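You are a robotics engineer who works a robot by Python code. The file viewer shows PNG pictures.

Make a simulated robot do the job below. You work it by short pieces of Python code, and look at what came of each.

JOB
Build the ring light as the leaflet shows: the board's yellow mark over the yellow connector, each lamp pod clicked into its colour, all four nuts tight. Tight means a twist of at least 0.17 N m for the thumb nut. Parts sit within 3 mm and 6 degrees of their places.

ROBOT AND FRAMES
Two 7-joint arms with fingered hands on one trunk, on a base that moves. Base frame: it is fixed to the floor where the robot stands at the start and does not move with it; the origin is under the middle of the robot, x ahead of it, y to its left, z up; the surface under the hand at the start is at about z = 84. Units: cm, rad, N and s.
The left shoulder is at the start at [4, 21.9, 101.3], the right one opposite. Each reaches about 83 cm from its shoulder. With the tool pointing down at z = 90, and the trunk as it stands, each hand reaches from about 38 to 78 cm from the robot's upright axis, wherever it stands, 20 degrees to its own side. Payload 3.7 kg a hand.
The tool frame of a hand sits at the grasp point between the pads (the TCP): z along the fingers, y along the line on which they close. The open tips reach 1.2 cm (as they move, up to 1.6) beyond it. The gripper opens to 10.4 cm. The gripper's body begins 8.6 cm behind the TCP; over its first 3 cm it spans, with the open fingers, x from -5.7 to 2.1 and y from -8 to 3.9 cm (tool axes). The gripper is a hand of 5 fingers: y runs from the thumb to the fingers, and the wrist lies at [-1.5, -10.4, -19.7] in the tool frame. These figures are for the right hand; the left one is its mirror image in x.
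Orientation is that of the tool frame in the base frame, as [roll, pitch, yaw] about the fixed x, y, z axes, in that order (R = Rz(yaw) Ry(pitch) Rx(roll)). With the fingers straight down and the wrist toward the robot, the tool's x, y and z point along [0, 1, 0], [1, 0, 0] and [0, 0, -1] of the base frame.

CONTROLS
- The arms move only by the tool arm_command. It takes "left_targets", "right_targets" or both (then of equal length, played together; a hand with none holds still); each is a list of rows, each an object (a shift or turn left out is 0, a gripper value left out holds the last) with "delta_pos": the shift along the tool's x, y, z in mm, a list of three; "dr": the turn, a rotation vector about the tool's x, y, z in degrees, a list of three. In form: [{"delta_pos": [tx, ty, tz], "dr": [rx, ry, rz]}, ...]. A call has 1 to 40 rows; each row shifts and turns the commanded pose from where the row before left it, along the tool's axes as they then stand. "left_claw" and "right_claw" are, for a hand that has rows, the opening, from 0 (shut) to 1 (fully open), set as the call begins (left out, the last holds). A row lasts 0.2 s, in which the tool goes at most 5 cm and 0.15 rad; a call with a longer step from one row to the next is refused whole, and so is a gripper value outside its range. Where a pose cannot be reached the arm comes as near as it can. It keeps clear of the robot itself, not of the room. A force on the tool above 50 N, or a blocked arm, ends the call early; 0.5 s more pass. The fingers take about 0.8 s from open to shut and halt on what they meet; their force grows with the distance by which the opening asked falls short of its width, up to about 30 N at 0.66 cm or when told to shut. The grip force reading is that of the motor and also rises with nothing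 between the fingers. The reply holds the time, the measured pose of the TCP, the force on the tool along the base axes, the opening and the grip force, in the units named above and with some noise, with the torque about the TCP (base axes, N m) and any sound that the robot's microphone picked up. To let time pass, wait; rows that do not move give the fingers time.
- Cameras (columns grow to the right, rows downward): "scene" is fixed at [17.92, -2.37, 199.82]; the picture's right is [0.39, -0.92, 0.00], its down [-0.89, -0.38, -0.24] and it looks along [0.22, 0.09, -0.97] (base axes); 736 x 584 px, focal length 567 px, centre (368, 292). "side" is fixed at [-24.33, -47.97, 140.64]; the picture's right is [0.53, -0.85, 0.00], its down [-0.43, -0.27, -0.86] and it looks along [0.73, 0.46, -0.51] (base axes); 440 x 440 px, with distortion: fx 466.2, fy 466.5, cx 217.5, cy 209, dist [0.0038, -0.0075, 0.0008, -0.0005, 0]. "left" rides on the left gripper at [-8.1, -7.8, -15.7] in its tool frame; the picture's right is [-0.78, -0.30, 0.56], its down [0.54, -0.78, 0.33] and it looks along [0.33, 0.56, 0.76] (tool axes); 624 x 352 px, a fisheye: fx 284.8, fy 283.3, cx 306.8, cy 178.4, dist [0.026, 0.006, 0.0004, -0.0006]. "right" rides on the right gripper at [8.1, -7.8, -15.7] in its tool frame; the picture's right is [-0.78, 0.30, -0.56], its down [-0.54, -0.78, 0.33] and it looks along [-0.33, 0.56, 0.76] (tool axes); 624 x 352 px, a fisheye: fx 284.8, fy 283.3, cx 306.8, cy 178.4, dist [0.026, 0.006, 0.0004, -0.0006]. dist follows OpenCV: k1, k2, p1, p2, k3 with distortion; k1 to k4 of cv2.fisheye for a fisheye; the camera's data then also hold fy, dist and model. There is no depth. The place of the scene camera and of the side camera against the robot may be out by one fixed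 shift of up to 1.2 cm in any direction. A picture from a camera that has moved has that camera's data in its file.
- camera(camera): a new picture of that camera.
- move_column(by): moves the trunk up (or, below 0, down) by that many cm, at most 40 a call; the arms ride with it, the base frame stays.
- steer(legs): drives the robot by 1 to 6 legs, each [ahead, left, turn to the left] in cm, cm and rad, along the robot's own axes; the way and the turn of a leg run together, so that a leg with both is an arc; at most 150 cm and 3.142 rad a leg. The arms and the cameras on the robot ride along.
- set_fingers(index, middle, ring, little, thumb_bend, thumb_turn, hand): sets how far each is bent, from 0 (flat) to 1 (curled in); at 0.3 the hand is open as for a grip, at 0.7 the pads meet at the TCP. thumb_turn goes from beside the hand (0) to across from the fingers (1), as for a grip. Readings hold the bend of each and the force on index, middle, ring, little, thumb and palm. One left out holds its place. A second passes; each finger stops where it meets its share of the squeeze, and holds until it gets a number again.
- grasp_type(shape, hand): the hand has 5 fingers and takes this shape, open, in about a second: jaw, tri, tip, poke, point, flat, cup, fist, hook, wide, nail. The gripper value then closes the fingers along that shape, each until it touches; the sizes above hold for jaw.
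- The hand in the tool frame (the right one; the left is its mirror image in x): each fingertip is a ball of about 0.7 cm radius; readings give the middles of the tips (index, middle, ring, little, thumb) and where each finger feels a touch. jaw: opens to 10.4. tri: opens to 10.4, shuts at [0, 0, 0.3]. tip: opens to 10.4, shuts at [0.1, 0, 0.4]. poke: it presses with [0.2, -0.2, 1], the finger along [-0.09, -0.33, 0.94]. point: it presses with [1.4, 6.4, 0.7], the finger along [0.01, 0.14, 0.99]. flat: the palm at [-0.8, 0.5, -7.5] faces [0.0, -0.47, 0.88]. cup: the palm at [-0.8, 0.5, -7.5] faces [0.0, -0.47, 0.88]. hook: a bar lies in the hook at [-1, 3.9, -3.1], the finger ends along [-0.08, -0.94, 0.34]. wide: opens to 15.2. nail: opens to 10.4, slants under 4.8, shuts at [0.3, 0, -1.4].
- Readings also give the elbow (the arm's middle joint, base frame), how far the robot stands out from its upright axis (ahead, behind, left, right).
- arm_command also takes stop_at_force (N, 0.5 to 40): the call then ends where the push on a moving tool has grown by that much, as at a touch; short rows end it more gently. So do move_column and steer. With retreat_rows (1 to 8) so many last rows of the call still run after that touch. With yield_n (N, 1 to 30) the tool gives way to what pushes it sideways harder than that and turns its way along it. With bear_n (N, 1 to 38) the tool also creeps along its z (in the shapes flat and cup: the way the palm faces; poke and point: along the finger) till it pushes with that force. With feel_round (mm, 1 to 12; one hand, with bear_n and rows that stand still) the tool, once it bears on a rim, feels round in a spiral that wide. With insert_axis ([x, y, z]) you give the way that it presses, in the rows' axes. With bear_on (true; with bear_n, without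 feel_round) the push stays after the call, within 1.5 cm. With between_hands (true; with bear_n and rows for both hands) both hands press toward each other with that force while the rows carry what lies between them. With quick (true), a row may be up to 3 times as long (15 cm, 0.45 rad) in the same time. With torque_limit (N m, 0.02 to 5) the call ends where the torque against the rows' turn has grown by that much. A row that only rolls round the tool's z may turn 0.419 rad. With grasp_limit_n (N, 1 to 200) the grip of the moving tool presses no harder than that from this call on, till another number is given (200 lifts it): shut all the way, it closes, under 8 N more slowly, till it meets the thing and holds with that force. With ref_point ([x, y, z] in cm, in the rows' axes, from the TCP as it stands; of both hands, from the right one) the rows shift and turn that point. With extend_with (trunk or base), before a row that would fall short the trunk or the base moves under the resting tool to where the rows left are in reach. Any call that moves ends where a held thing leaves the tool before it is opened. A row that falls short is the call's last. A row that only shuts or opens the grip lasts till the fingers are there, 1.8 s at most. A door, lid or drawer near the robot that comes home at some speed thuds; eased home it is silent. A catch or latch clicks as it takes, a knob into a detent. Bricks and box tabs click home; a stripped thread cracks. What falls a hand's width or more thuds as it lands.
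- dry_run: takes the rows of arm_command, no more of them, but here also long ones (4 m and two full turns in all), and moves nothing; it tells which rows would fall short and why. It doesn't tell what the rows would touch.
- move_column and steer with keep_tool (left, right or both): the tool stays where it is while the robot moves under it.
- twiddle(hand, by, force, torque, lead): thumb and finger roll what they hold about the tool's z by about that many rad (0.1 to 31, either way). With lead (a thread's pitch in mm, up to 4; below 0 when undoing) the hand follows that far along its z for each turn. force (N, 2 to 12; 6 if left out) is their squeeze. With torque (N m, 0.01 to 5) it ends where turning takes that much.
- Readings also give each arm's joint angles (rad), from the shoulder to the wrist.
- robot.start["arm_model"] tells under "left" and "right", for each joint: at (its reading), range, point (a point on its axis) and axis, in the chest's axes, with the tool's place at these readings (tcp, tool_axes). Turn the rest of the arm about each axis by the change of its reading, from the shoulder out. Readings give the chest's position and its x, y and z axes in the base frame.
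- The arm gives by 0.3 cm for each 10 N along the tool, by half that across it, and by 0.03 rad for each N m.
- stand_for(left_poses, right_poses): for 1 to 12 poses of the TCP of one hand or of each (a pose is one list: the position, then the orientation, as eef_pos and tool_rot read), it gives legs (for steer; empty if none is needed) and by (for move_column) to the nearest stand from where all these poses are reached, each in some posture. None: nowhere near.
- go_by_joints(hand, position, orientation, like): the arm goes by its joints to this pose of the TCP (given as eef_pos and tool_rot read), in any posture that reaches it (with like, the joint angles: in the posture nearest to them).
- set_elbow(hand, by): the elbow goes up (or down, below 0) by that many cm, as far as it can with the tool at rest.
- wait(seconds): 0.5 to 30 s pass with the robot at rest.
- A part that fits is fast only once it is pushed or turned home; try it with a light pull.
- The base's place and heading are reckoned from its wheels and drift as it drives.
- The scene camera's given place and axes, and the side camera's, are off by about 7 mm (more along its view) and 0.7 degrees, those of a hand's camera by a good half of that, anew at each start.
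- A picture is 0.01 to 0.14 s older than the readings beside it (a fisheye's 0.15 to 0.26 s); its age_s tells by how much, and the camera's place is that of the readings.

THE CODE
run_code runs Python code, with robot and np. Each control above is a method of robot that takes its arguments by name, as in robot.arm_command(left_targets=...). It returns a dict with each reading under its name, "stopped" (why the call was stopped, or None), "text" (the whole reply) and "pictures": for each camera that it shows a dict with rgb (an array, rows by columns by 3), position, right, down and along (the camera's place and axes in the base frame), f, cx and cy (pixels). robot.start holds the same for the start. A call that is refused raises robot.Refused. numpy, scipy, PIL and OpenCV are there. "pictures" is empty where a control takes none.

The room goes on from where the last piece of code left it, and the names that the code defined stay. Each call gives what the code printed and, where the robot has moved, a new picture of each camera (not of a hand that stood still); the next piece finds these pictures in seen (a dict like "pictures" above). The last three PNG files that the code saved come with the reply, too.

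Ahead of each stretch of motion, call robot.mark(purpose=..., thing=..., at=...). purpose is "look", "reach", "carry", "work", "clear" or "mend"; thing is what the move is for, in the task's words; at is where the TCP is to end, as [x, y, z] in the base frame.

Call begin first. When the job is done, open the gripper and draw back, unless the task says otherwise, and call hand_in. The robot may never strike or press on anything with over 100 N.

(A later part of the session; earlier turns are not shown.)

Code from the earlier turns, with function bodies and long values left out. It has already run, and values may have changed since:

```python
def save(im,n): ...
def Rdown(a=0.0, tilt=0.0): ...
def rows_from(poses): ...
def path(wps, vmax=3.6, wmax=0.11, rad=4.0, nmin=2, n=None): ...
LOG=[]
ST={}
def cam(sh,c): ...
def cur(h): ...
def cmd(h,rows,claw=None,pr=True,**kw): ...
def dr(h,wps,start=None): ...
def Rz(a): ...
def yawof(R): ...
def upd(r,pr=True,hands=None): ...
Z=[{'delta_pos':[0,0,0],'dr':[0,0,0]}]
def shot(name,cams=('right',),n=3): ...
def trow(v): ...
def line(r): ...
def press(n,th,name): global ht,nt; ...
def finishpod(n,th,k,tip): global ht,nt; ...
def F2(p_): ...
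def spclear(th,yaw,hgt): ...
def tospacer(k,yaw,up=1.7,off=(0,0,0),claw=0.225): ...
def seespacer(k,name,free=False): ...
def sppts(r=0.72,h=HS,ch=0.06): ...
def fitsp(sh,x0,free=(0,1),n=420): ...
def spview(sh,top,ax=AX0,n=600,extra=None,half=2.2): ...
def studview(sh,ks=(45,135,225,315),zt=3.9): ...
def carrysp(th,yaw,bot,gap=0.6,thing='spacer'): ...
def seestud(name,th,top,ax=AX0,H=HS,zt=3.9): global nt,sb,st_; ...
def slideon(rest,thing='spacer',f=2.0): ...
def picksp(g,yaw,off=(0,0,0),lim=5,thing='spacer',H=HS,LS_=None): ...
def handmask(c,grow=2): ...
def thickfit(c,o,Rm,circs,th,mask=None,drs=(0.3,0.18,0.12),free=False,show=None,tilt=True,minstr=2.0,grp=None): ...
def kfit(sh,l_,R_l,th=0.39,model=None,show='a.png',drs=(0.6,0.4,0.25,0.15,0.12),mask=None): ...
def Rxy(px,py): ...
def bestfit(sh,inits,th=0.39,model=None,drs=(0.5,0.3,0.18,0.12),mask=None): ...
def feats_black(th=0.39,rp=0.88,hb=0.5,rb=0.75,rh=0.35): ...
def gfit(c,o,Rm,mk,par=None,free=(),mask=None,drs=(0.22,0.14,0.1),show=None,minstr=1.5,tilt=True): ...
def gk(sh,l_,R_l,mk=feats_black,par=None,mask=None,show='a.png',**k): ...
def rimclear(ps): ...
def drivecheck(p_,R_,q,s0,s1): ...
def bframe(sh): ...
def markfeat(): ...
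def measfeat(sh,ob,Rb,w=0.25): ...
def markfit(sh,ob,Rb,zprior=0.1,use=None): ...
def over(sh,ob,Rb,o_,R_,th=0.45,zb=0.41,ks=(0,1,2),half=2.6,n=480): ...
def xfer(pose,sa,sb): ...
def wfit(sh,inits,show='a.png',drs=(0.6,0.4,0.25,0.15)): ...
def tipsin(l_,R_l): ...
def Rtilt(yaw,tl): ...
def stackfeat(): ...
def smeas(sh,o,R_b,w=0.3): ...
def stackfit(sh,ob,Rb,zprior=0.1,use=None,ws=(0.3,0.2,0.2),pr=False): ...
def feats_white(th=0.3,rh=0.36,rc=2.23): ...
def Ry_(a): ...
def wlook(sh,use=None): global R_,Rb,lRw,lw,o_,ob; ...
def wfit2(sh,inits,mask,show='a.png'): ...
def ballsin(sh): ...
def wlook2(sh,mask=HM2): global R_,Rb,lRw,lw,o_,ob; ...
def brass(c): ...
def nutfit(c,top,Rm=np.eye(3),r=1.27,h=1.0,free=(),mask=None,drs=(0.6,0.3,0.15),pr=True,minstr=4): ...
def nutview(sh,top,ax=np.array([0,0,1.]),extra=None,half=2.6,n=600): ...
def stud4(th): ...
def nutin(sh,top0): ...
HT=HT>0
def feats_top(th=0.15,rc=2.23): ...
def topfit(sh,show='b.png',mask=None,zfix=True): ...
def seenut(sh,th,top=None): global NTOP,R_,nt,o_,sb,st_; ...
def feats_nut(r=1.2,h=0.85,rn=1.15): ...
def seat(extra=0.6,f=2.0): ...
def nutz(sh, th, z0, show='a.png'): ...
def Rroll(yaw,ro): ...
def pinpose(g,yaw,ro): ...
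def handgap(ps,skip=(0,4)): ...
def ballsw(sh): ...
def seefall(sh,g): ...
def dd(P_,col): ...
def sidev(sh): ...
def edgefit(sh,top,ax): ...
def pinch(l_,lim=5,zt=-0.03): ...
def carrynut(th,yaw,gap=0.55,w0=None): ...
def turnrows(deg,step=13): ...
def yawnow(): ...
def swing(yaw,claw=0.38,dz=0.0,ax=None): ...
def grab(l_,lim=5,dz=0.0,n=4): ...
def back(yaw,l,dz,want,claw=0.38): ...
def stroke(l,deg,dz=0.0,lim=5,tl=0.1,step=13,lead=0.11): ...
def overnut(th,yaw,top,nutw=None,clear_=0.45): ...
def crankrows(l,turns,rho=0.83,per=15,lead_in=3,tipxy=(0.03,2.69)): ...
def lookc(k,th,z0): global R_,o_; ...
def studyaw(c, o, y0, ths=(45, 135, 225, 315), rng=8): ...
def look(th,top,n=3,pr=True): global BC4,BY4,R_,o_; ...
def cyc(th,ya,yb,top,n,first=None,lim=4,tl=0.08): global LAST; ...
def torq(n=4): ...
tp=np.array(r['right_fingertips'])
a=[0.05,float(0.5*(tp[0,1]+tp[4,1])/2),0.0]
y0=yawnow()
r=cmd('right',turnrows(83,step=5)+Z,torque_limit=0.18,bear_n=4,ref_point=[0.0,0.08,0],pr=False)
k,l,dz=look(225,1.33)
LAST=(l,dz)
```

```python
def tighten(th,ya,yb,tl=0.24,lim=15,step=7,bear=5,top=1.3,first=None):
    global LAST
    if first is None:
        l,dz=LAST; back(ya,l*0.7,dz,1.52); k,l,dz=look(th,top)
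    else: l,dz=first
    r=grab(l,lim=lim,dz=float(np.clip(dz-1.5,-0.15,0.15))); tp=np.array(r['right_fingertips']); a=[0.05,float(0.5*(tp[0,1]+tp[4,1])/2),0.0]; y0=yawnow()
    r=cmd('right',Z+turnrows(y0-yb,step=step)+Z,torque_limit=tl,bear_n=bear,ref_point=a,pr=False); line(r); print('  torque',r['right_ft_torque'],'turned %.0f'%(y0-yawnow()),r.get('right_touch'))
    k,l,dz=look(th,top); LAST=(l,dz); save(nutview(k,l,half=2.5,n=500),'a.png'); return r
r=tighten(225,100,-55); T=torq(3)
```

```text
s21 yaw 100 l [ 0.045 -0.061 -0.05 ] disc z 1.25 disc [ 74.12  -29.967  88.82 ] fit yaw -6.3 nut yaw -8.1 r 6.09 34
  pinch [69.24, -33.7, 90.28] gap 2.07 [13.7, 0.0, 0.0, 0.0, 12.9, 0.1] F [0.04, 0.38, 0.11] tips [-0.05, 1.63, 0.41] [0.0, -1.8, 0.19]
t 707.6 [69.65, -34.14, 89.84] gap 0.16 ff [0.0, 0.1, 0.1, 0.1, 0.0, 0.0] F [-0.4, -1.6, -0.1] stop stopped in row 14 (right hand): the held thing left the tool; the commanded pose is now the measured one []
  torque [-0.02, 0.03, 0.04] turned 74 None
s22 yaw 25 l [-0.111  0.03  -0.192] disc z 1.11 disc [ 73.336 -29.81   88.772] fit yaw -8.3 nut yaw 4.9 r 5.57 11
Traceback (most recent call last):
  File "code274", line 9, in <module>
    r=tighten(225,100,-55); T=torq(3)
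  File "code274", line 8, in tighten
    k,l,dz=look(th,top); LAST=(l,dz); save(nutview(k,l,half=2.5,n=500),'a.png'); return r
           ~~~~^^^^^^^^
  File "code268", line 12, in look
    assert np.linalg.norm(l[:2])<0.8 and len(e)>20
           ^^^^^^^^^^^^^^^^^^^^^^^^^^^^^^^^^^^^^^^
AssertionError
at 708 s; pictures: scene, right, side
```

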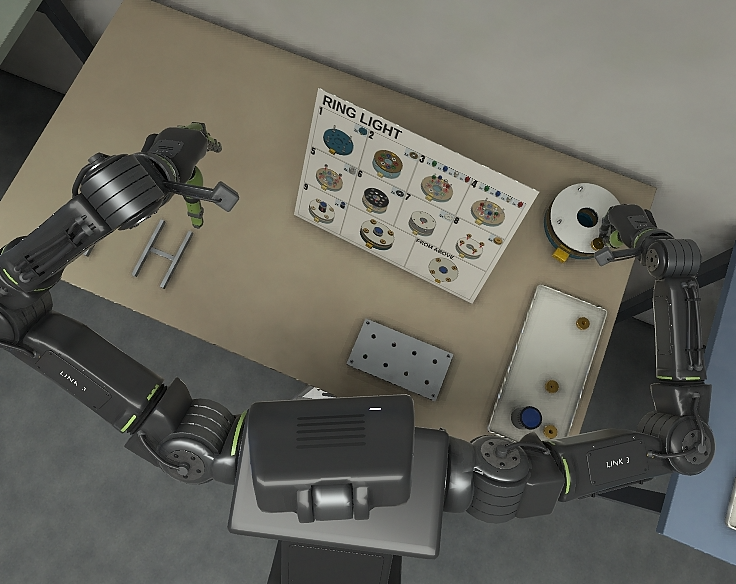

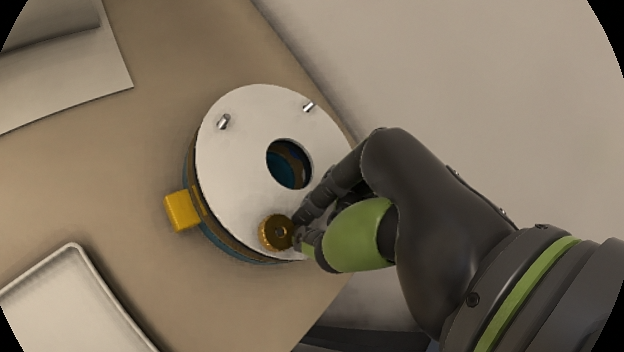

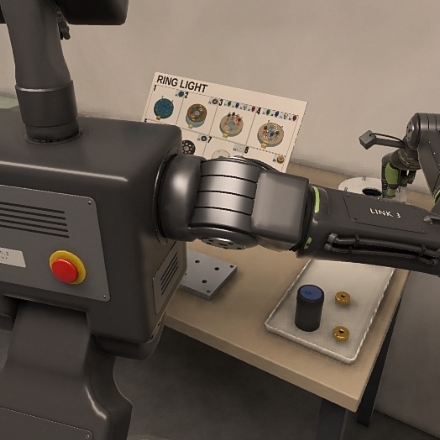

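```python
c=cam('s22','right'); o=None
o,Rm,i_=gfit(c,np.array([73.35,-29.8,88.72]),Rz(-14),feats_top,{},mask=HT,drs=(0.8,0.5,0.3,0.2),minstr=3,tilt=False,show='b.png'); print(o,yawof(Rm),i_)
save(np.vstack([studyaw(c,o,y_,ths=(45,135,225)) for y_ in (-12,-14,-16)]),'a.png')
for L in LOG:
    if L.get('right_shape')=='tri' and 1.5<L['right_finger_gap']<5: print(L['time'],L['right_finger_gap'],L['right_finger forces'],L['right_fingertips'])
```

```text
[ 73.331 -29.809  88.771] -12.311732354471182 {'med': 0.019, 'inl': 136, 'n': 157, 'par': {}}
74.5 4.68 [5.8, 5.8, 0.0, 0.1, 11.6, 0.0] [[0.95, 2.96, 0.44], [-0.85, 2.99, 0.37], [-2.52, -0.79, -6.22], [-3.66, -0.76, -6.72], [-0.06, -3.26, 0.31]]
76.1 1.99 [0.1, 0.0, 0.0, 0.1, 0.0, 0.0] [[0.89, 1.7, 0.37], [-0.82, 1.69, 0.41], [-2.45, -0.7, -5.65], [-3.52, -0.85, -6.17], [-0.01, -1.81, 0.29]]
82.8 4.92 [1.1, 0.8, 0.1, 0.0, 1.8, 0.1] [[0.88, 3.1, 0.33], [-0.84, 3.12, 0.41], [-2.5, -0.71, -6.03], [-3.57, -0.66, -6.61], [-0.01, -3.46, 0.35]]
86.3 4.87 [1.1, 1.1, 0.0, 0.0, 2.3, 0.0] [[0.88, 3.06, 0.38], [-0.79, 3.11, 0.41], [-2.44, -0.6, -6.09], [-3.62, -0.69, -6.69], [0.0, -3.33, 0.3]]
88.0 4.88 [1.0, 1.0, 0.0, 0.0, 2.3, 0.1] [[1.01, 3.15, 0.47], [-0.87, 3.1, 0.35], [-2.4, -0.61, -5.87], [-3.59, -0.78, -6.58], [0.0, -3.33, 0.3]]
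89.5 4.86 [0.7, 0.8, 0.0, 0.0, 1.7, 0.1] [[0.89, 3.05, 0.44], [-0.87, 3.1, 0.35], [-2.52, -0.74, -5.77], [-3.68, -0.84, -6.38], [-0.01, -3.38, 0.26]]
92.9 2.36 [0.0, 0.0, 0.0, 0.0, 0.0, 0.1] [[0.82, 1.73, 0.39], [-0.91, 1.67, 0.32], [-2.4, -0.69, -5.55], [-3.57, -0.73, -6.17], [0.13, -1.67, 0.21]]
125.7 3.51 [0.0, 0.1, 0.1, 0.1, 0.0, 0.0] [[0.93, 2.44, 0.43], [-0.93, 2.34, 0.37], [-2.52, -0.61, -5.51], [-3.65, -0.81, -6.25], [0.01, -2.47, 0.35]]
128.1 2.74 [0.0, 0.1, 0.0, 0.0, 0.0, 0.0] [[0.79, 2.03, 0.46], [-0.94, 2.12, 0.44], [-2.52, -0.61, -5.51], [-3.58, -0.8, -6.18], [-0.02, -2.21, 0.3]]
145.6 1.66 [0.1, 0.1, 0.1, 0.1, 0.0, 0.1] [[0.94, 1.56, 0.38], [-0.77, 1.64, 0.47], [-2.42, -0.68, -5.64], [-3.71, -0.86, -6.26], [-0.03, -1.71, 0.28]]
150.6 2.51 [0.0, 0.0, 0.0, 0.0, 0.1, 0.0] [[0.82, 2.11, 0.42], [-0.84, 1.96, 0.39], [-2.42, -0.68, -5.64], [-3.71, -0.86, -6.26], [0.0, -2.2, 0.3]]
151.8 2.51 [0.1, 0.1, 0.1, 0.0, 0.0, 0.0] [[0.82, 2.11, 0.42], [-0.84, 1.96, 0.39], [-2.42, -0.68, -5.64], [-3.71, -0.86, -6.26], [0.0, -2.2, 0.3]]
170.0 2.24 [0.0, 0.0, 0.0, 0.1, 0.0, 0.0] [[0.91, 1.77, 0.36], [-0.8, 1.9, 0.36], [-2.48, -0.73, -5.54], [-3.56, -0.8, -6.19], [0.01, -2.03, 0.41]]
171.3 2.24 [0.0, 0.0, 0.0, 0.0, 0.0, 0.1] [[0.91, 1.77, 0.36], [-0.8, 1.9, 0.36], [-2.48, -0.73, -5.54], [-3.56, -0.8, -6.19], [0.01, -2.03, 0.41]]
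189.6 2.34 [0.0, 0.0, 0.0, 0.1, 0.1, 0.1] [[0.86, 1.92, 0.36], [-0.9, 1.82, 0.41], [-2.48, -0.75, -5.64], [-3.64, -0.81, -6.22], [-0.03, -2.02, 0.29]]
191.1 2.34 [0.0, 0.0, 0.1, 0.0, 0.0, 0.0] [[0.86, 1.92, 0.36], [-0.9, 1.82, 0.41], [-2.48, -0.75, -5.64], [-3.64, -0.81, -6.22], [-0.03, -2.02, 0.29]]
211.0 2.4 [0.1, 0.0, 0.0, 0.0, 0.0, 0.0] [[0.87, 1.96, 0.35], [-0.97, 1.88, 0.41], [-2.58, -0.7, -5.52], [-3.73, -0.82, -6.22], [-0.05, -2.05, 0.3]]
212.3 2.4 [0.0, 0.0, 0.0, 0.0, 0.0, 0.1] [[0.87, 1.96, 0.35], [-0.97, 1.88, 0.41], [-2.58, -0.7, -5.52], [-3.73, -0.82, -6.22], [-0.05, -2.05, 0.3]]
231.3 2.42 [0.1, 0.0, 0.0, 0.0, 0.0, 0.0] [[0.85, 1.88, 0.37], [-0.91, 1.99, 0.39], [-2.52, -0.75, -5.58], [-3.66, -0.83, -6.24], [0.01, -2.01, 0.32]]
232.6 2.42 [0.1, 0.0, 0.0, 0.1, 0.0, 0.0] [[0.85, 1.88, 0.37], [-0.91, 1.99, 0.39], [-2.52, -0.75, -5.58], [-3.66, -0.83, -6.24], [0.01, -2.01, 0.32]]
251.7 2.48 [0.0, 0.0, 0.0, 0.0, 0.0, 0.0] [[0.98, 1.83, 0.4], [-0.88, 1.89, 0.41], [-2.5, -0.72, -5.57], [-3.76, -0.81, -6.23], [-0.02, -1.95, 0.33]]
252.9 2.48 [0.0, 0.1, 0.0, 0.1, 0.1, 0.0] [[0.98, 1.83, 0.4], [-0.88, 1.89, 0.41], [-2.5, -0.72, -5.57], [-3.76, -0.81, -6.23], [-0.02, -1.95, 0.33]]
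272.0 2.51 [0.1, 0.0, 0.0, 0.0, 0.0, 0.0] [[0.88, 1.94, 0.4], [-0.81, 1.87, 0.41], [-2.51, -0.59, -5.46], [-3.77, -0.8, -6.16], [0.02, -2.0, 0.32]]
273.4 2.51 [0.1, 0.0, 0.0, 0.0, 0.6, 0.0] [[0.88, 1.94, 0.4], [-0.81, 1.87, 0.41], [-2.51, -0.59, -5.46], [-3.77, -0.8, -6.16], [0.02, -2.0, 0.32]]
290.3 2.53 [0.0, 0.0, 0.0, 0.0, 0.0, 0.0] [[0.83, 1.91, 0.48], [-0.79, 1.85, 0.38], [-2.52, -0.73, -5.59], [-3.65, -0.8, -6.13], [0.04, -2.0, 0.18]]
292.1 2.24 [0.0, 0.1, 0.1, 0.0, 2.3, 0.1] [[0.83, 1.91, 0.48], [-0.79, 1.85, 0.38], [-2.52, -0.73, -5.59], [-3.65, -0.8, -6.13], [-0.01, -2.02, 0.29]]
307.2 2.37 [0.0, 0.0, 0.1, 0.1, 0.1, 0.1] [[0.89, 1.96, 0.4], [-0.84, 1.88, 0.27], [-2.53, -0.71, -5.48], [-3.62, -0.88, -6.19], [-0.09, -2.04, 0.35]]
309.0 2.37 [0.0, 0.1, 0.0, 0.0, 1.3, 0.0] [[0.89, 1.96, 0.4], [-0.84, 1.88, 0.27], [-2.53, -0.71, -5.48], [-3.62, -0.88, -6.19], [-0.09, -2.04, 0.35]]
311.9 1.71 [0.0, 0.0, 0.0, 0.1, 0.0, 0.0] [[0.8, 1.5, 0.33], [-0.88, 1.61, 0.44], [-2.47, -0.72, -5.67], [-3.58, -0.8, -6.22], [0.13, -1.68, 0.25]]
312.7 1.74 [0.0, 0.1, 0.1, 0.0, 1.1, 0.0] [[0.8, 1.5, 0.33], [-0.88, 1.61, 0.44], [-2.47, -0.72, -5.67], [-3.58, -0.8, -6.22], [0.07, -1.71, 0.34]]
328.0 2.24 [0.0, 0.0, 0.1, 0.0, 0.1, 0.0] [[0.99, 1.94, 0.37], [-0.84, 1.9, 0.42], [-2.55, -0.68, -5.51], [-3.61, -0.76, -6.13], [0.02, -1.98, 0.28]]
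329.8 2.24 [0.0, 0.1, 0.0, 0.0, 0.1, 0.0] [[0.99, 1.94, 0.37], [-0.84, 1.9, 0.42], [-2.55, -0.68, -5.51], [-3.61, -0.76, -6.13], [0.02, -1.98, 0.28]]
344.7 1.87 [0.0, 0.1, 0.0, 0.0, 0.0, 0.1] [[0.92, 1.66, 0.46], [-0.79, 1.71, 0.41], [-2.49, -0.68, -5.51], [-3.65, -0.76, -6.19], [-0.07, -1.82, 0.26]]
346.3 1.88 [0.0, 0.0, 0.0, 0.0, 0.4, 0.0] [[0.92, 1.66, 0.46], [-0.79, 1.71, 0.41], [-2.49, -0.68, -5.51], [-3.65, -0.76, -6.19], [-0.07, -1.82, 0.26]]
350.2 1.65 [0.0, 0.0, 0.0, 0.0, 0.1, 0.1] [[0.78, 1.02, 0.27], [-0.87, 1.58, 0.39], [-2.49, -0.57, -6.36], [-3.68, -0.58, -6.96], [-0.02, -1.59, 0.26]]
351.3 1.73 [0.0, 0.0, 0.0, 0.1, 0.0, 0.0] [[0.78, 1.29, 0.25], [-0.87, 1.58, 0.39], [-2.55, -0.69, -6.24], [-3.66, -0.64, -6.85], [-0.02, -1.59, 0.26]]
365.3 2.27 [0.1, 0.0, 0.1, 0.0, 0.1, 0.1] [[0.81, 1.83, 0.4], [-0.78, 1.94, 0.43], [-2.51, -0.65, -5.47], [-3.56, -0.86, -6.23], [-0.01, -1.95, 0.31]]
368.3 2.27 [0.1, 0.0, 0.1, 0.1, 0.0, 0.0] [[0.81, 1.83, 0.4], [-0.78, 1.94, 0.43], [-2.51, -0.65, -5.47], [-3.56, -0.86, -6.23], [-0.01, -1.95, 0.31]]
371.3 2.27 [0.0, 0.0, 0.0, 0.1, 0.0, 0.1] [[0.81, 1.83, 0.4], [-0.78, 1.94, 0.43], [-2.51, -0.65, -5.47], [-3.56, -0.86, -6.23], [-0.01, -1.95, 0.31]]
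375.0 2.27 [0.0, 0.1, 0.1, 0.0, 0.0, 0.0] [[0.81, 1.83, 0.4], [-0.78, 1.94, 0.43], [-2.51, -0.65, -5.47], [-3.56, -0.86, -6.23], [-0.01, -1.95, 0.31]]
at 708 s; pictures: b.png, a.png
```

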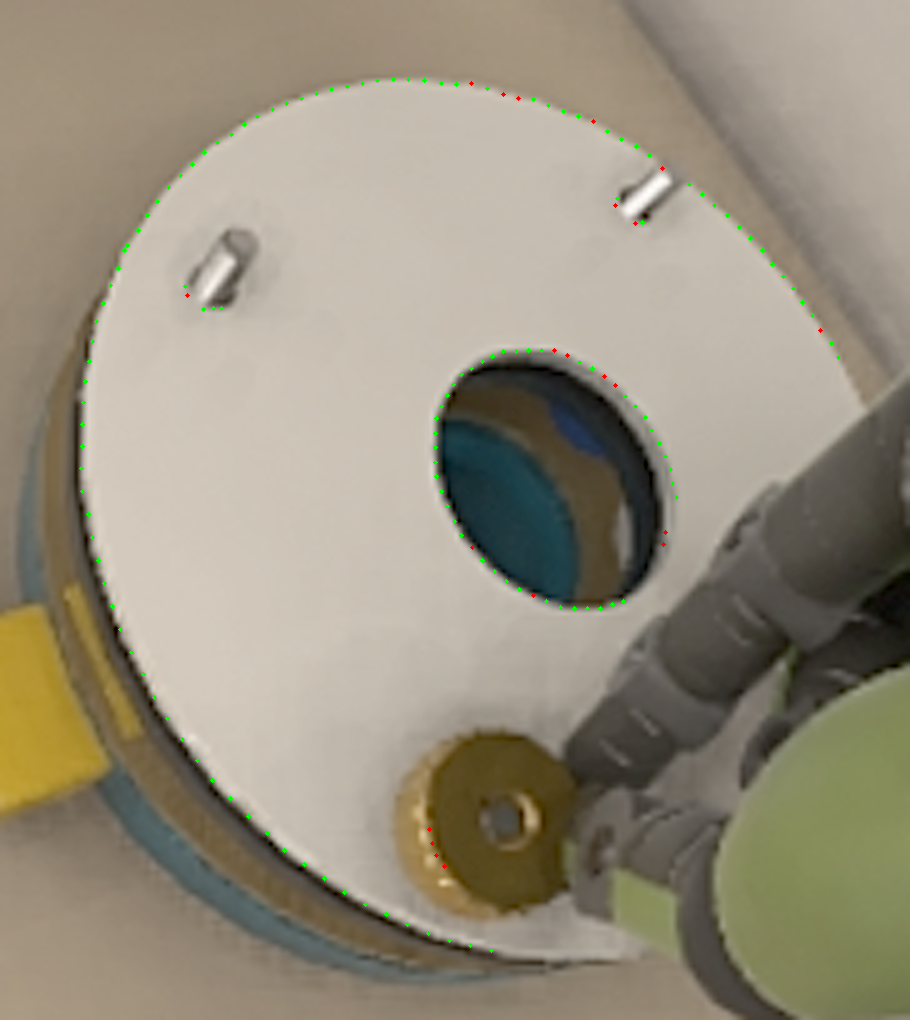

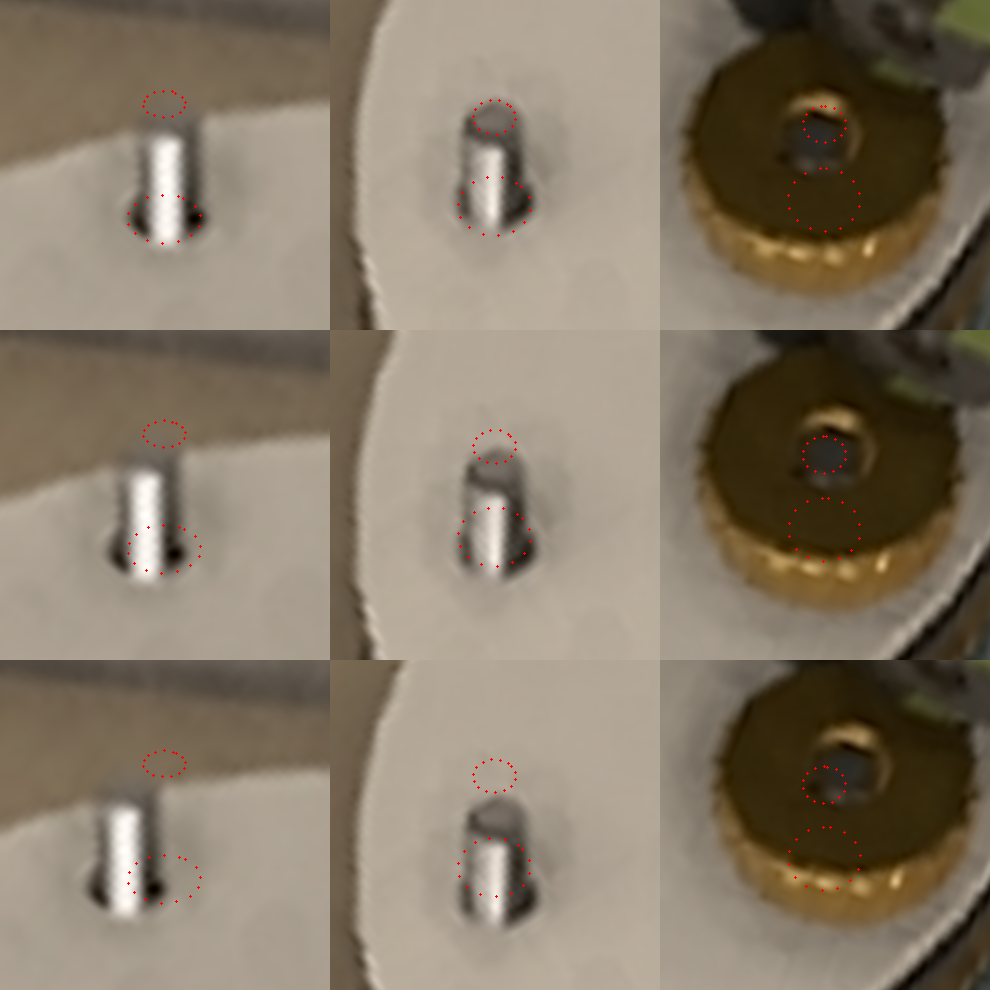

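```python
BC4=np.array([73.38,-29.85,86.22]); BY4=-12.3
p,R=cur('right'); Rt=Rdown(60); s_=stud4(225); pt=np.r_[s_[:2],88.72+3.8]
w=[(p+R@[-0.25,0,-1.9],R),(pt,Rt)]; ps=path([(p,R)]+w,vmax=1.6,wmax=0.135,rad=1.0); print(len(ps),handgap(ps),dr('right',w))
robot.mark(purpose='mend',thing='thumb nut',at=[float(v) for v in pt])
r=cmd('right',rows_from(ps),pr=False); line(r)
r=upd(robot.grasp_type(shape='tri',hand='right'),False); line(r); print(r['right_fingertips'])
p,R=cur('right'); Rt=Rdown(75); pt=np.r_[s_[:2],88.72+1.75]; ps=path([(p,R),(pt,Rt)],vmax=0.7,wmax=0.1)
robot.mark(purpose='mend',thing='thumb nut',at=[float(v) for v in pt])
r=cmd('right',Z*2+rows_from(ps)+Z,claw=0.42,grasp_limit_n=200,pr=False); line(r); print(r['right_fingertips'],r.get('right_touch'))
k,l,dz=look(225,1.33); LAST=(l,dz); save(nutview(k,l,half=3,n=600),'a.png')
```

```text
9 {'table': 6.1, 'stack': -0.0, 'studs': 1.2, 'conn': 5.2, 'tray': 9.8, 'leaf': 12.6} every row is in reach
t 709.7 [68.07, -33.19, 92.58] gap 0.01 ff [0.0, 0.0, 0.1, 0.0, 0.0, 0.1] F [0.1, -1.0, 0.0] stop None []
t 711.0 [68.07, -33.19, 92.57] gap 9.24 ff [0.0, 0.0, 0.0, 0.0, 0.0, 0.0] F [-0.6, -0.5, 0.0] stop None []
[[0.82, 5.34, 0.36], [-1.0, 5.08, 0.42], [-2.5, -0.63, -5.72], [-3.52, -0.79, -6.27], [-0.05, -5.73, 0.21]]
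t 714.3 [68.04, -33.24, 90.51] gap 4.31 ff [0.0, 0.1, 0.0, 0.1, 0.0, 0.0] F [-0.7, -0.5, 0.0] stop None []
[[0.88, 2.77, 0.4], [-0.89, 2.92, 0.41], [-2.52, -0.72, -5.57], [-3.57, -0.75, -6.27], [-0.04, -2.96, 0.35]] None
s23 yaw 75 l [ 0.12  -0.168  0.393] disc z 1.72 disc [ 73.214 -29.991  88.693] fit yaw -12.3 nut yaw -13.2 r 6.14 34
at 714 s; pictures: scene, right, side, a.png
```

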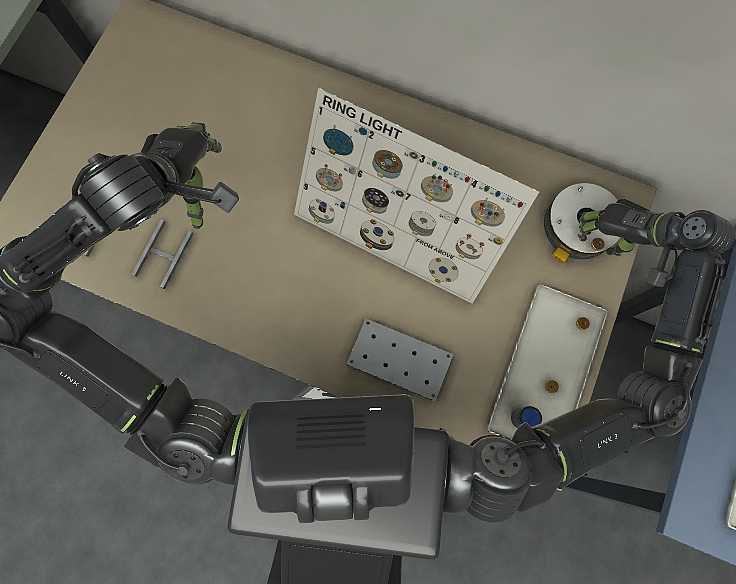

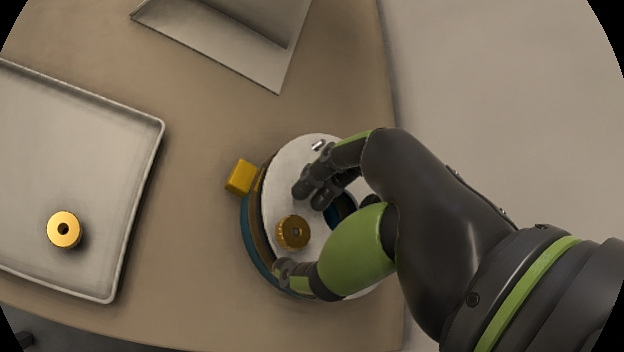

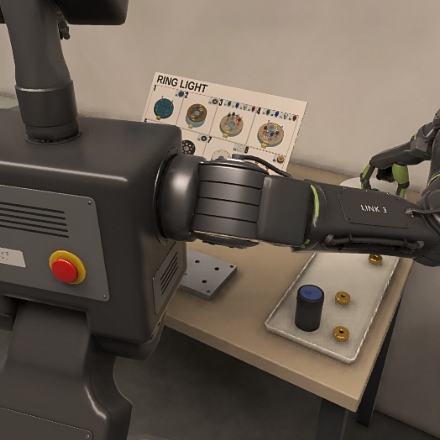

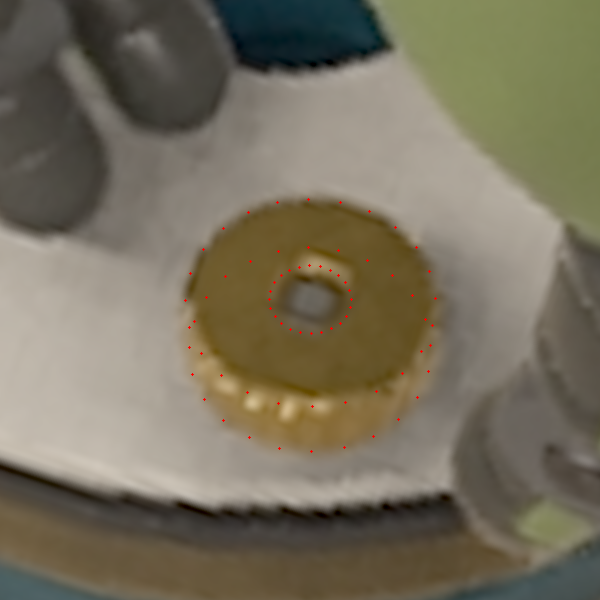

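```python
def grab3(l_,lim,dz=0.0,n=4,pr=True):
    d=np.array([l_[0]-0.02,l_[1]-0.03,dz]); r=cmd('right',[trow(d)]+Z*n,claw=0.0,grasp_limit_n=lim,pr=False)
    ff=r['right_finger forces']; tp=np.array(r['right_fingertips'])
    a=[0.0,float(0.5*((tp[0,1]+tp[1,1])/2-1.55+tp[4,1]+1.75)),0.0]
    if pr: print('  grip',r['right_eef_pos'],'gap',r['right_finger_gap'],ff,'F',r.get('right_mean force'),'T',r['right_ft_torque'][2],'tips',tp[0],tp[1],tp[4],'axis y %.2f'%a[1])
    assert ff[0]+ff[1]>0.3*lim and ff[4]>0.3*lim and r['right_finger_gap']>1.5; return r,a
p,R=cur('right'); robot.mark(purpose='work',thing='thumb nut',at=[float(v) for v in p-[0,0,0.3]])
r,a=grab3(l,26,dz=0.28); print(r.get('right_touch')); y0=yawnow()
r=cmd('right',Z+turnrows(35,step=3.5)+Z,torque_limit=0.22,bear_n=5,ref_point=a,pr=False); line(r); print('  torque',r['right_ft_torque'],'turned %.0f'%(y0-yawnow()),r.get('right_touch'))
T=torq(3)
k,l,dz=look(225,1.4); LAST=(l,dz); save(nutview(k,l,half=2.5,n=500),'a.png')
```

```text
grip [67.91, -33.29, 90.12] gap 1.3 [11.1, 8.4, 0.0, 0.1, 17.3, 0.0] F [-0.36, 0.58, 0.2] T 0.01 tips [0.94 1.23 0.52] [-0.87  1.35  0.43] [ 0.01 -1.66  0.36] axis y -0.08
Traceback (most recent call last):
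  File "code277", line 8, in <module>
    r,a=grab3(l,26,dz=0.28); print(r.get('right_touch')); y0=yawnow()
        ~~~~~^^^^^^^^^^^^^^
  File "code277", line 6, in grab3
    assert ff[0]+ff[1]>0.3*lim and ff[4]>0.3*lim and r['right_finger_gap']>1.5; return r,a
           ^^^^^^^^^^^^^^^^^^^^^^^^^^^^^^^^^^^^^^^^^^^^^^^^^^^^^^^^^^^^^^^^^^^
AssertionError
at 716 s; pictures: scene, right, side
```

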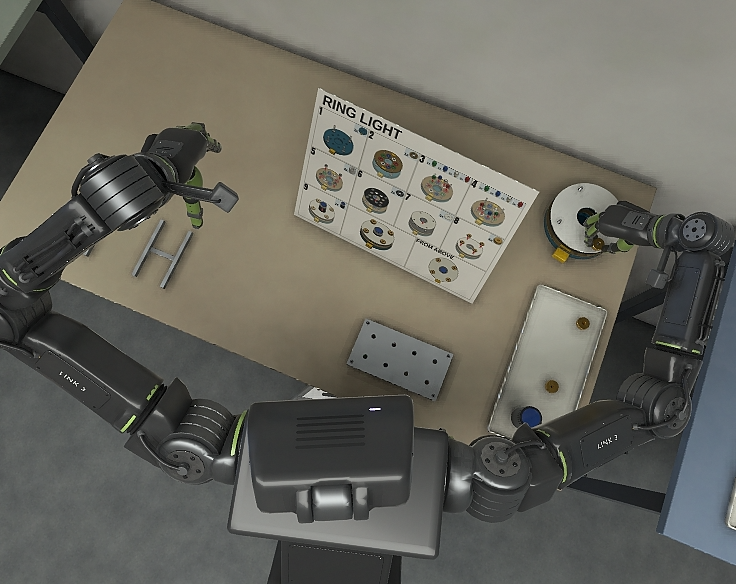

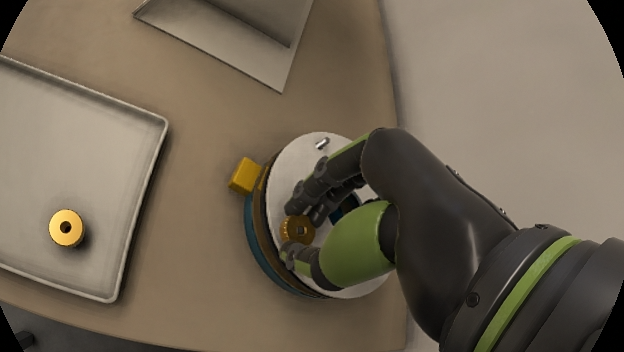

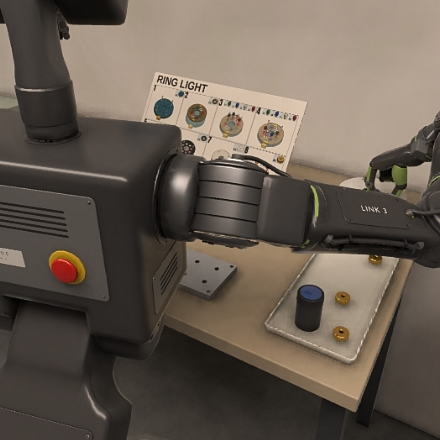

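```python
def grab3(l_,lim,dz=0.0,n=4,pr=True):
    d=np.array([l_[0]-0.02,l_[1]-0.03,dz]); r=cmd('right',[trow(d)]+Z*n,claw=0.0,grasp_limit_n=lim,pr=False)
    ff=r['right_finger forces']; tp=np.array(r['right_fingertips'])
    a=[0.0,float(0.5*((tp[0,1]+tp[1,1])/2+tp[4,1])+0.15),0.0]
    if pr: print('  grip',r['right_eef_pos'],'gap',r['right_finger_gap'],ff,'F',r.get('right_mean force'),'T',r['right_ft_torque'][2],'tips',tp[0],tp[1],tp[4],'axis y %.2f'%a[1])
    assert ff[0]+ff[1]>0.3*lim and ff[4]>0.3*lim and r['right_finger_gap']>0.9; return r,a
print(ST.get('right_touch'))
k,l,dz=look(225,1.4); im0=nutview(k,l,half=2.5,n=500); a=[0.03,float(0.5*(l[1]-0.04)),0.0]; y0=yawnow()
r=cmd('right',Z+turnrows(35,step=3.5)+Z,torque_limit=0.22,bear_n=5,ref_point=a,pr=False); line(r); print('  torque',r['right_ft_torque'],'turned %.0f'%(y0-yawnow()),r.get('right_touch'))
T=torq(3)
k,l,dz=look(225,1.4); LAST=(l,dz); save(np.hstack([im0,nutview(k,l,half=2.5,n=500)]),'a.png')
```

```text
[[0.57, 1.05, 0.47], [-0.72, 0.98, 0.38], None, None, [0.01, -1.13, 0.33]]
s24 yaw 75 l [-0.022 -0.068  0.015] disc z 1.41 disc [ 73.294 -29.946  88.771] fit yaw -10.1 nut yaw -13.0 r 6.21 33
t 719.8 [68.0, -33.73, 89.82] gap 0.0 ff [0.0, 0.0, 0.0, 0.0, 0.0, 0.0] F [0.2, -1.3, 2.7] stop stopped in row 11 (right hand): the held thing left the tool; the commanded pose is now the measured one []
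  torque [-0.02, 0.0, 0.01] turned 31 None
torque [-0.01  -0.007  0.013] each z [0.02, 0.0, 0.02] F [0.02, -0.25, 0.18] [0.1, 0.0, 0.0, 0.1, 0.0, 0.0] None t 721.4
s25 yaw 44 l [ 0.198  0.517 -0.371] disc z 1.03 disc [ 72.409 -29.391  88.603] fit yaw -19.1 nut yaw -2.7 r 5.55 17
Traceback (most recent call last):
  File "code278", line 11, in <module>
    k,l,dz=look(225,1.4); LAST=(l,dz); save(np.hstack([im0,nutview(k,l,half=2.5,n=500)]),'a.png')
           ~~~~^^^^^^^^^
  File "code268", line 12, in look
    assert np.linalg.norm(l[:2])<0.8 and len(e)>20
           ^^^^^^^^^^^^^^^^^^^^^^^^^^^^^^^^^^^^^^^
AssertionError
at 721 s; pictures: scene, right, side
```

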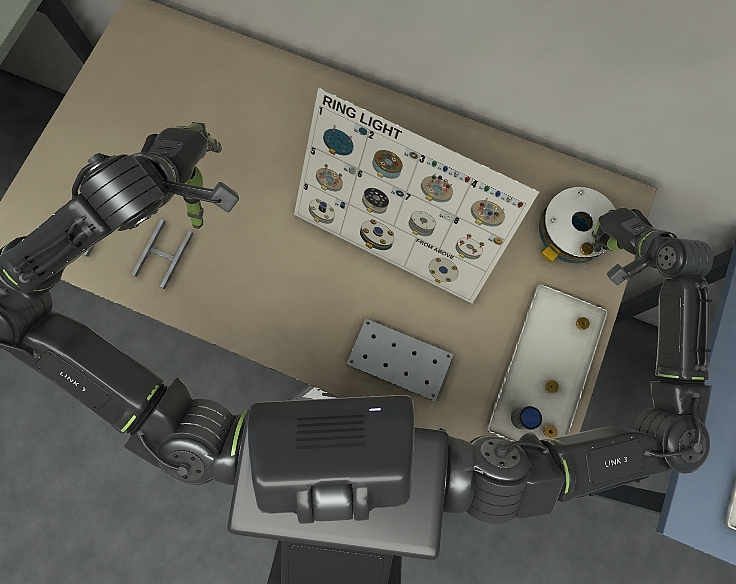

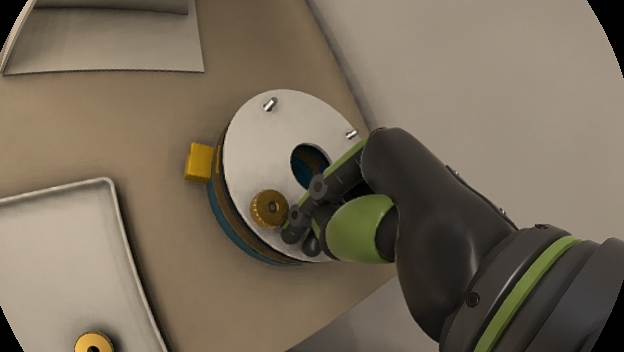

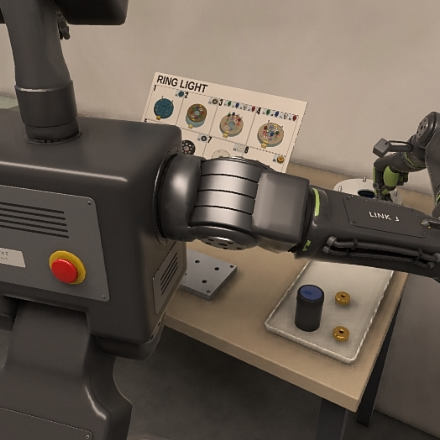

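```python
c=cam('s25','right')
o,Rm,i_=gfit(c,np.array([72.4,-29.4,88.72]),Rz(-22),feats_top,{},mask=HT,drs=(0.8,0.5,0.3,0.2),minstr=3,tilt=False,show='b.png'); print(o,yawof(Rm),i_)
save(np.vstack([studyaw(c,o,y_,ths=(45,135,225)) for y_ in (-20,-22,-24)]),'a.png')
print(ST['right_fingertips'],ST['right_bend'])
for L in LOG:
    if 40<L['time']<75 : print(L['time'],L.get('right_shape'),L['right_eef_pos'],L['right_finger_gap'],L['right_finger forces'],L['right_wrist_force'],L['stopped'])
```

```text
[ 71.933 -29.435  88.917] -23.08829014807208 {'med': 0.022, 'inl': 103, 'n': 131, 'par': {}}
[[0.59, -0.78, -0.05], [-1.0, -0.97, -0.38], [-2.55, -0.38, -6.54], [-3.75, -0.51, -7.06], [0.08, 1.95, -0.93]] [0.74, 0.76, 1.0, 1.0, 0.8, 1.0]
41.9 wide [41.99, 34.16, 101.03] 7.5 [0.1, 0.1, 0.0, 0.0, 0.0, 0.0] [-1.1, 0.0, 0.0] None
46.1 wide [38.11, 70.16, 90.38] 7.5 [0.0, 0.0, 0.0, 0.1, 0.0, 0.0] [-0.3, 0.1, 0.5] None
47.5 wide [38.85, 68.67, 86.73] 6.82 [0.1, 0.1, 0.1, 0.0, 0.1, 0.0] [0.0, -0.4, 0.7] None
48.9 wide [39.02, 68.71, 85.58] 6.82 [0.0, 0.0, 0.1, 0.0, 2.6, 0.0] [1.0, 0.2, 2.4] None
51.2 wide [39.21, 68.83, 85.34] 3.24 [13.4, 1.8, 0.4, 1.4, 12.6, 0.0] [4.6, 1.7, -0.2] None
53.0 wide [39.02, 68.78, 90.21] 1.41 [11.9, 0.0, 0.1, 0.0, 13.0, 0.0] [-1.0, 0.5, 2.4] None
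55.1 wide [40.22, 69.22, 87.74] 2.56 [1.8, 0.0, 0.1, 0.0, 1.5, 0.1] [0.1, 0.8, 0.2] None
56.2 wide [40.8, 69.5, 86.4] 4.6 [0.4, 0.0, 0.1, 0.0, 0.3, 0.1] [-0.2, 0.6, -1.4] None
57.2 wide [41.29, 69.65, 86.01] 6.44 [0.0, 0.0, 0.0, 0.0, 0.1, 0.1] [-1.3, -0.4, 0.0] None
58.4 wide [40.85, 69.28, 85.58] 6.44 [0.0, 0.1, 0.0, 0.1, 0.1, 0.0] [-0.6, 0.5, 0.5] None
60.6 wide [40.9, 69.26, 85.72] 4.69 [4.3, 2.7, 0.8, 0.0, 7.6, 0.1] [0.5, 0.1, 0.3] None
62.3 wide [40.82, 69.22, 88.68] 4.68 [4.2, 2.6, 0.5, 0.1, 7.4, 0.1] [0.5, 0.5, -1.0] None
64.7 wide [39.61, 64.01, 97.14] 2.22 [0.0, 0.1, 0.0, 0.0, 0.0, 0.0] [-0.4, -0.5, -0.7] stopped in row 8 (right hand): the held thing left the tool; the commanded pose is now the measured one
66.5 fingers [39.61, 64.0, 97.12] 4.01 [0.0, 0.0, 0.1, 0.0, 0.0, 0.1] [0.0, -0.2, -0.5] None
67.8 fingers [39.61, 64.0, 97.12] 5.3 [0.0, 0.0, 0.1, 0.1, 0.0, 0.1] [-0.2, -0.2, 1.0] None
68.4 fingers [39.61, 64.0, 97.12] 5.94 [0.1, 0.1, 0.1, 0.1, 0.1, 0.0] [-0.4, -0.4, 0.8] None
69.3 tri [39.61, 64.0, 97.12] 10.04 [0.1, 0.1, 0.1, 0.0, 0.1, 0.1] [0.2, -0.1, 0.3] None
71.2 tri [38.71, 64.88, 87.53] 6.52 [0.1, 0.0, 0.0, 0.0, 0.0, 0.1] [-0.4, -0.6, -0.3] None
72.8 tri [38.86, 64.43, 85.5] 6.52 [0.1, 0.0, 0.0, 0.0, 0.0, 0.0] [-0.9, -0.1, -0.4] None
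74.5 tri [38.65, 64.52, 85.69] 4.68 [5.8, 5.8, 0.0, 0.1, 11.6, 0.0] [0.0, 0.5, 0.2] None
at 721 s; pictures: b.png, a.png
```

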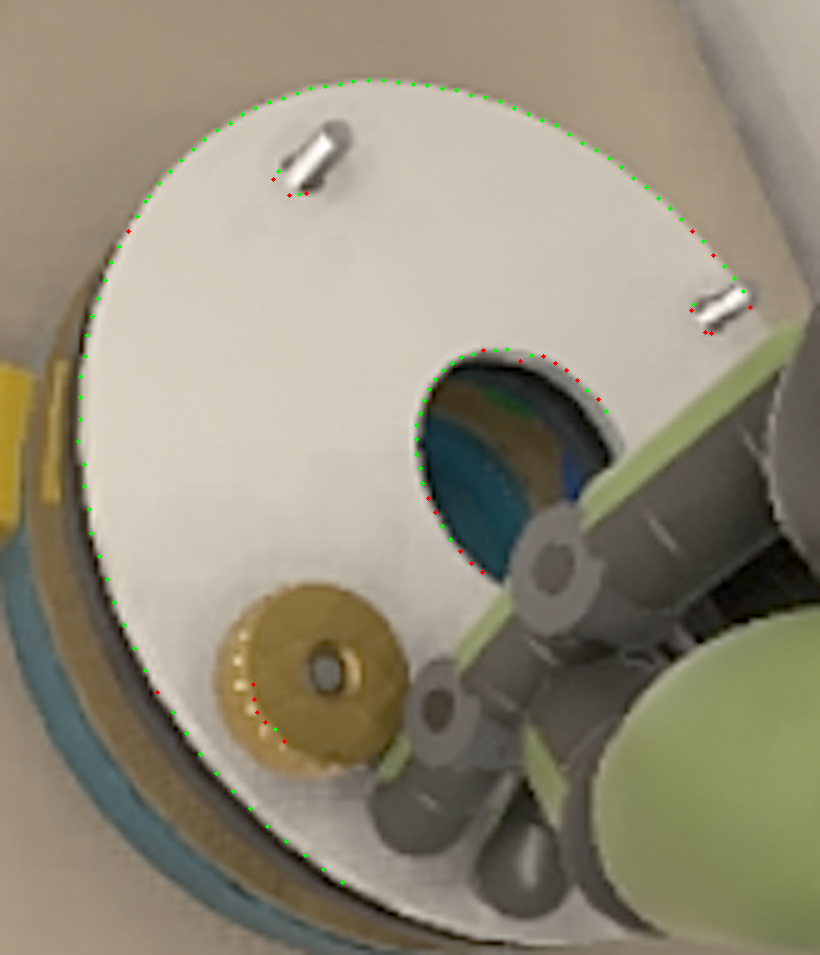

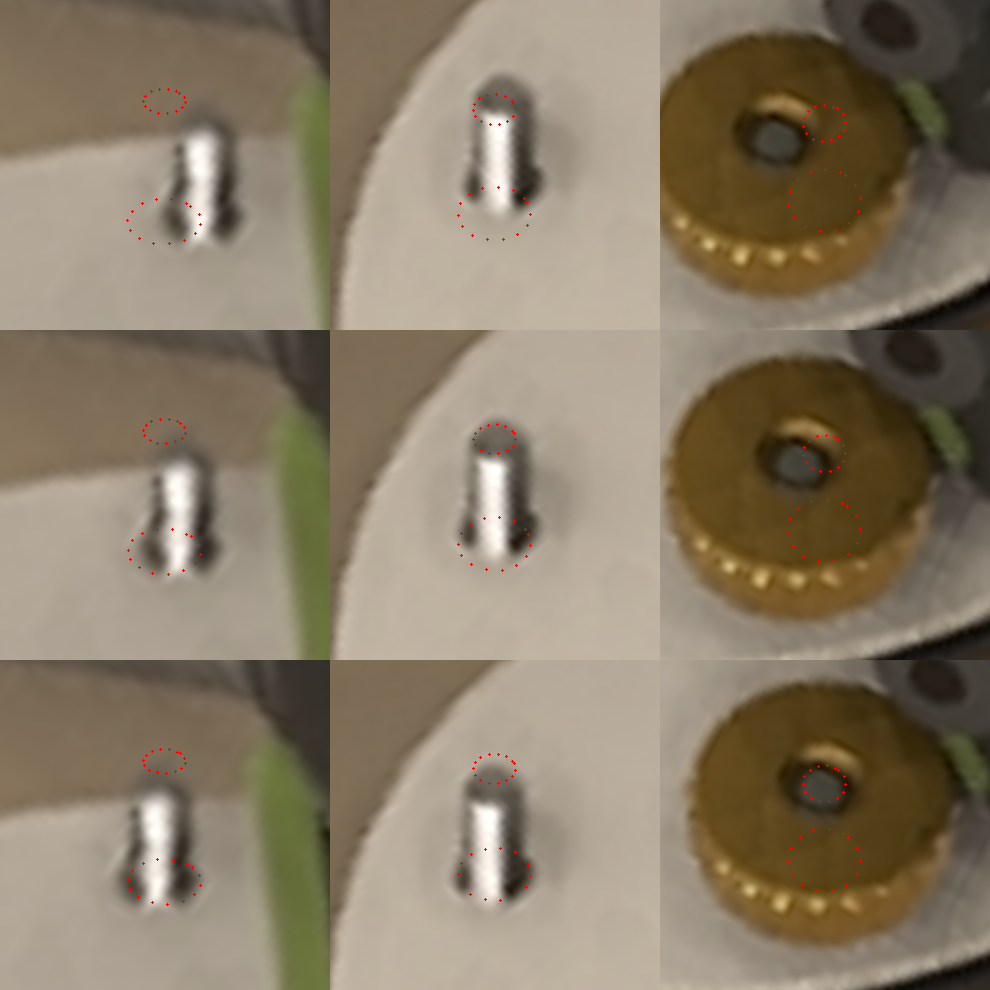

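```python
BC4=np.array([71.98,-29.48,86.22]); BY4=-23.5
p,R=cur('right'); s_=stud4(225)
w=[(p+R@[-0.15,0,-2.6],R)]; ps=path([(p,R)]+w,vmax=1.4,wmax=0.135,rad=1.0)
robot.mark(purpose='mend',thing='base',at=[float(v) for v in w[0][0]])
r=cmd('right',rows_from(ps),pr=False); line(r)
p,R=cur('right'); Rt=Rdown(112); pt=np.r_[s_[:2],88.72+1.65]-Rt@[0,0.3,0]
w=[(pt+[0,0,1.7],Rdown(105)),(pt,Rt)]; ps=path([(p,R)]+w,vmax=1.0,wmax=0.135,rad=0.6); print(len(ps),handgap(ps),dr('right',w+[(pt+[2.4,-3.8,0],Rt)]))
robot.mark(purpose='mend',thing='base',at=[float(v) for v in pt])
r=cmd('right',rows_from(ps)+Z,claw=0.45,pr=False); line(r); print(r['right_fingertips'],r.get('right_touch'))
k,l,dz=look(225,1.4); LAST=(l,dz); save(nutview(k,l,half=3,n=600),'a.png')
```

```text
t 723.3 [68.21, -33.79, 92.18] gap 0.0 ff [0.0, 0.1, 0.1, 0.0, 0.1, 0.0] F [0.1, 0.0, -0.7] stop None []
13 {'table': 6.6, 'stack': 0.5, 'studs': 1.2, 'conn': 3.7, 'tray': 8.6, 'leaf': 14.2} every row is in reach
t 726.1 [66.33, -31.82, 90.53] gap 4.56 ff [0.1, 0.0, 0.1, 0.0, 0.0, 0.0] F [-0.4, -0.1, 1.0] stop None []
[[0.89, 3.02, 0.39], [-0.95, 3.04, 0.41], [-2.44, -0.67, -5.44], [-3.57, -0.79, -6.23], [0.01, -3.24, 0.33]] None
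Traceback (most recent call last):
  File "code268", line 7, in look
    o_,R_=topfit(k,show=None)
          ~~~~~~^^^^^^^^^^^^^
  File "code223", line 7, in topfit
    o,Rm,i_=gfit(c,BC4+[0,0,WZ],Rz(BY4),feats_top,{},mask=HT if mask is None else mask,drs=(0.6,0.35,0.2),minstr=3,tilt=False)
            ~~~~^^^^^^^^^^^^^^^^^^^^^^^^^^^^^^^^^^^^^^^^^^^^^^^^^^^^^^^^^^^^^^^^^^^^^^^^^^^^^^^^^^^^^^^^^^^^^^^^^^^^^^^^^^^^^^
  File "code179", line 33, in gfit
    s_=least_squares(res,np.zeros(6+len(free)),loss='cauchy',f_scale=max(dr_*0.15,0.02)); D=res(s_.x,True); o,Rm,par=unp(s_.x)
  File "code179", line 32, in res
    return out if det else np.r_[np.concatenate(out),x*1e-3]
                                 ~~~~~~~~~~~~~~^^^^^
ValueError: need at least one array to concatenate
at 726 s; pictures: scene, right, side
```

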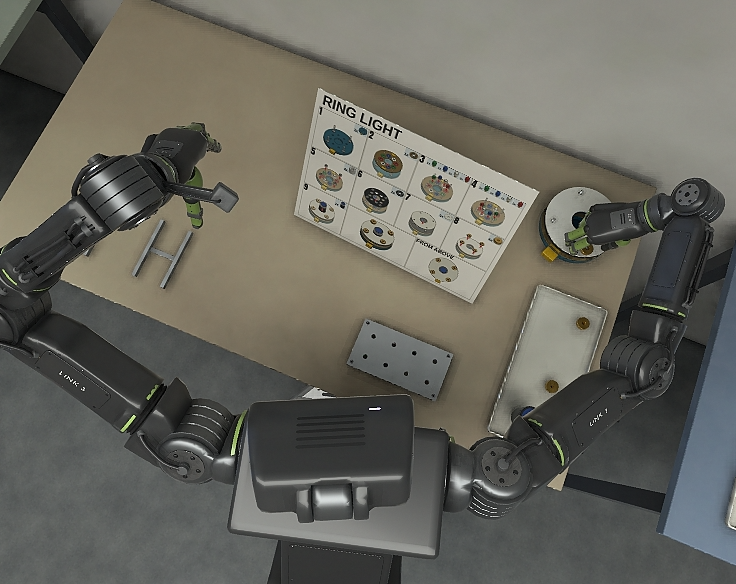

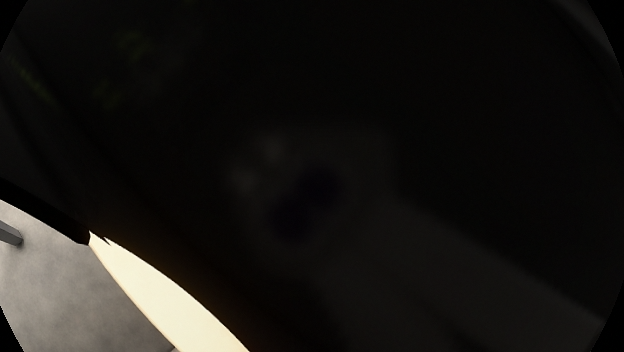

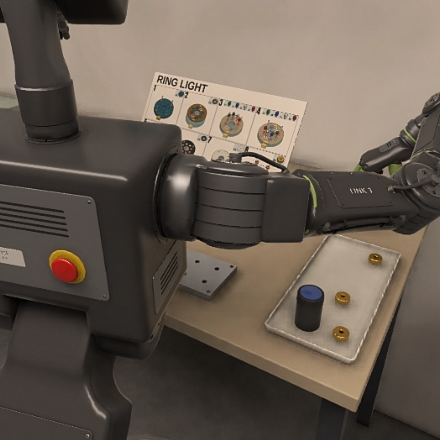

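```python
p,R=cur('right'); p1=p+R@[0,-1.3,0.15]; u=np.array([np.cos(np.radians(-62)),np.sin(np.radians(-62)),0]); p2=p1+3.9*u; p2[2]=p1[2]
w=[(p1,R),(p2,Rdown(106))]; ps=path([(p,R)]+w,vmax=0.5,wmax=0.1,rad=0.5); print(len(ps),dr('right',w))
robot.mark(purpose='mend',thing='base',at=[float(v) for v in p2])
r=cmd('right',rows_from(ps)+Z,stop_at_force=9,pr=False); line(r); print(r['right_fingertips'],r.get('right_touch'))
shot('k7',cams=('right','scene'),n=3)
```

```text
14 every row is in reach
t 729.4 [68.43, -36.44, 90.37] gap 4.66 ff [3.5, 0.8, 0.1, 0.1, 0.0, 0.0] F [-4.0, 2.0, 0.2] stop None []
[[0.82, 3.01, 0.35], [-0.95, 3.04, 0.41], [-2.44, -0.67, -5.44], [-3.57, -0.79, -6.23], [0.01, -3.24, 0.33]] [[0.47, 2.58, 0.4], [-0.58, 2.38, 0.41], None, None, None]
at 729 s; pictures: scene, right, side
```

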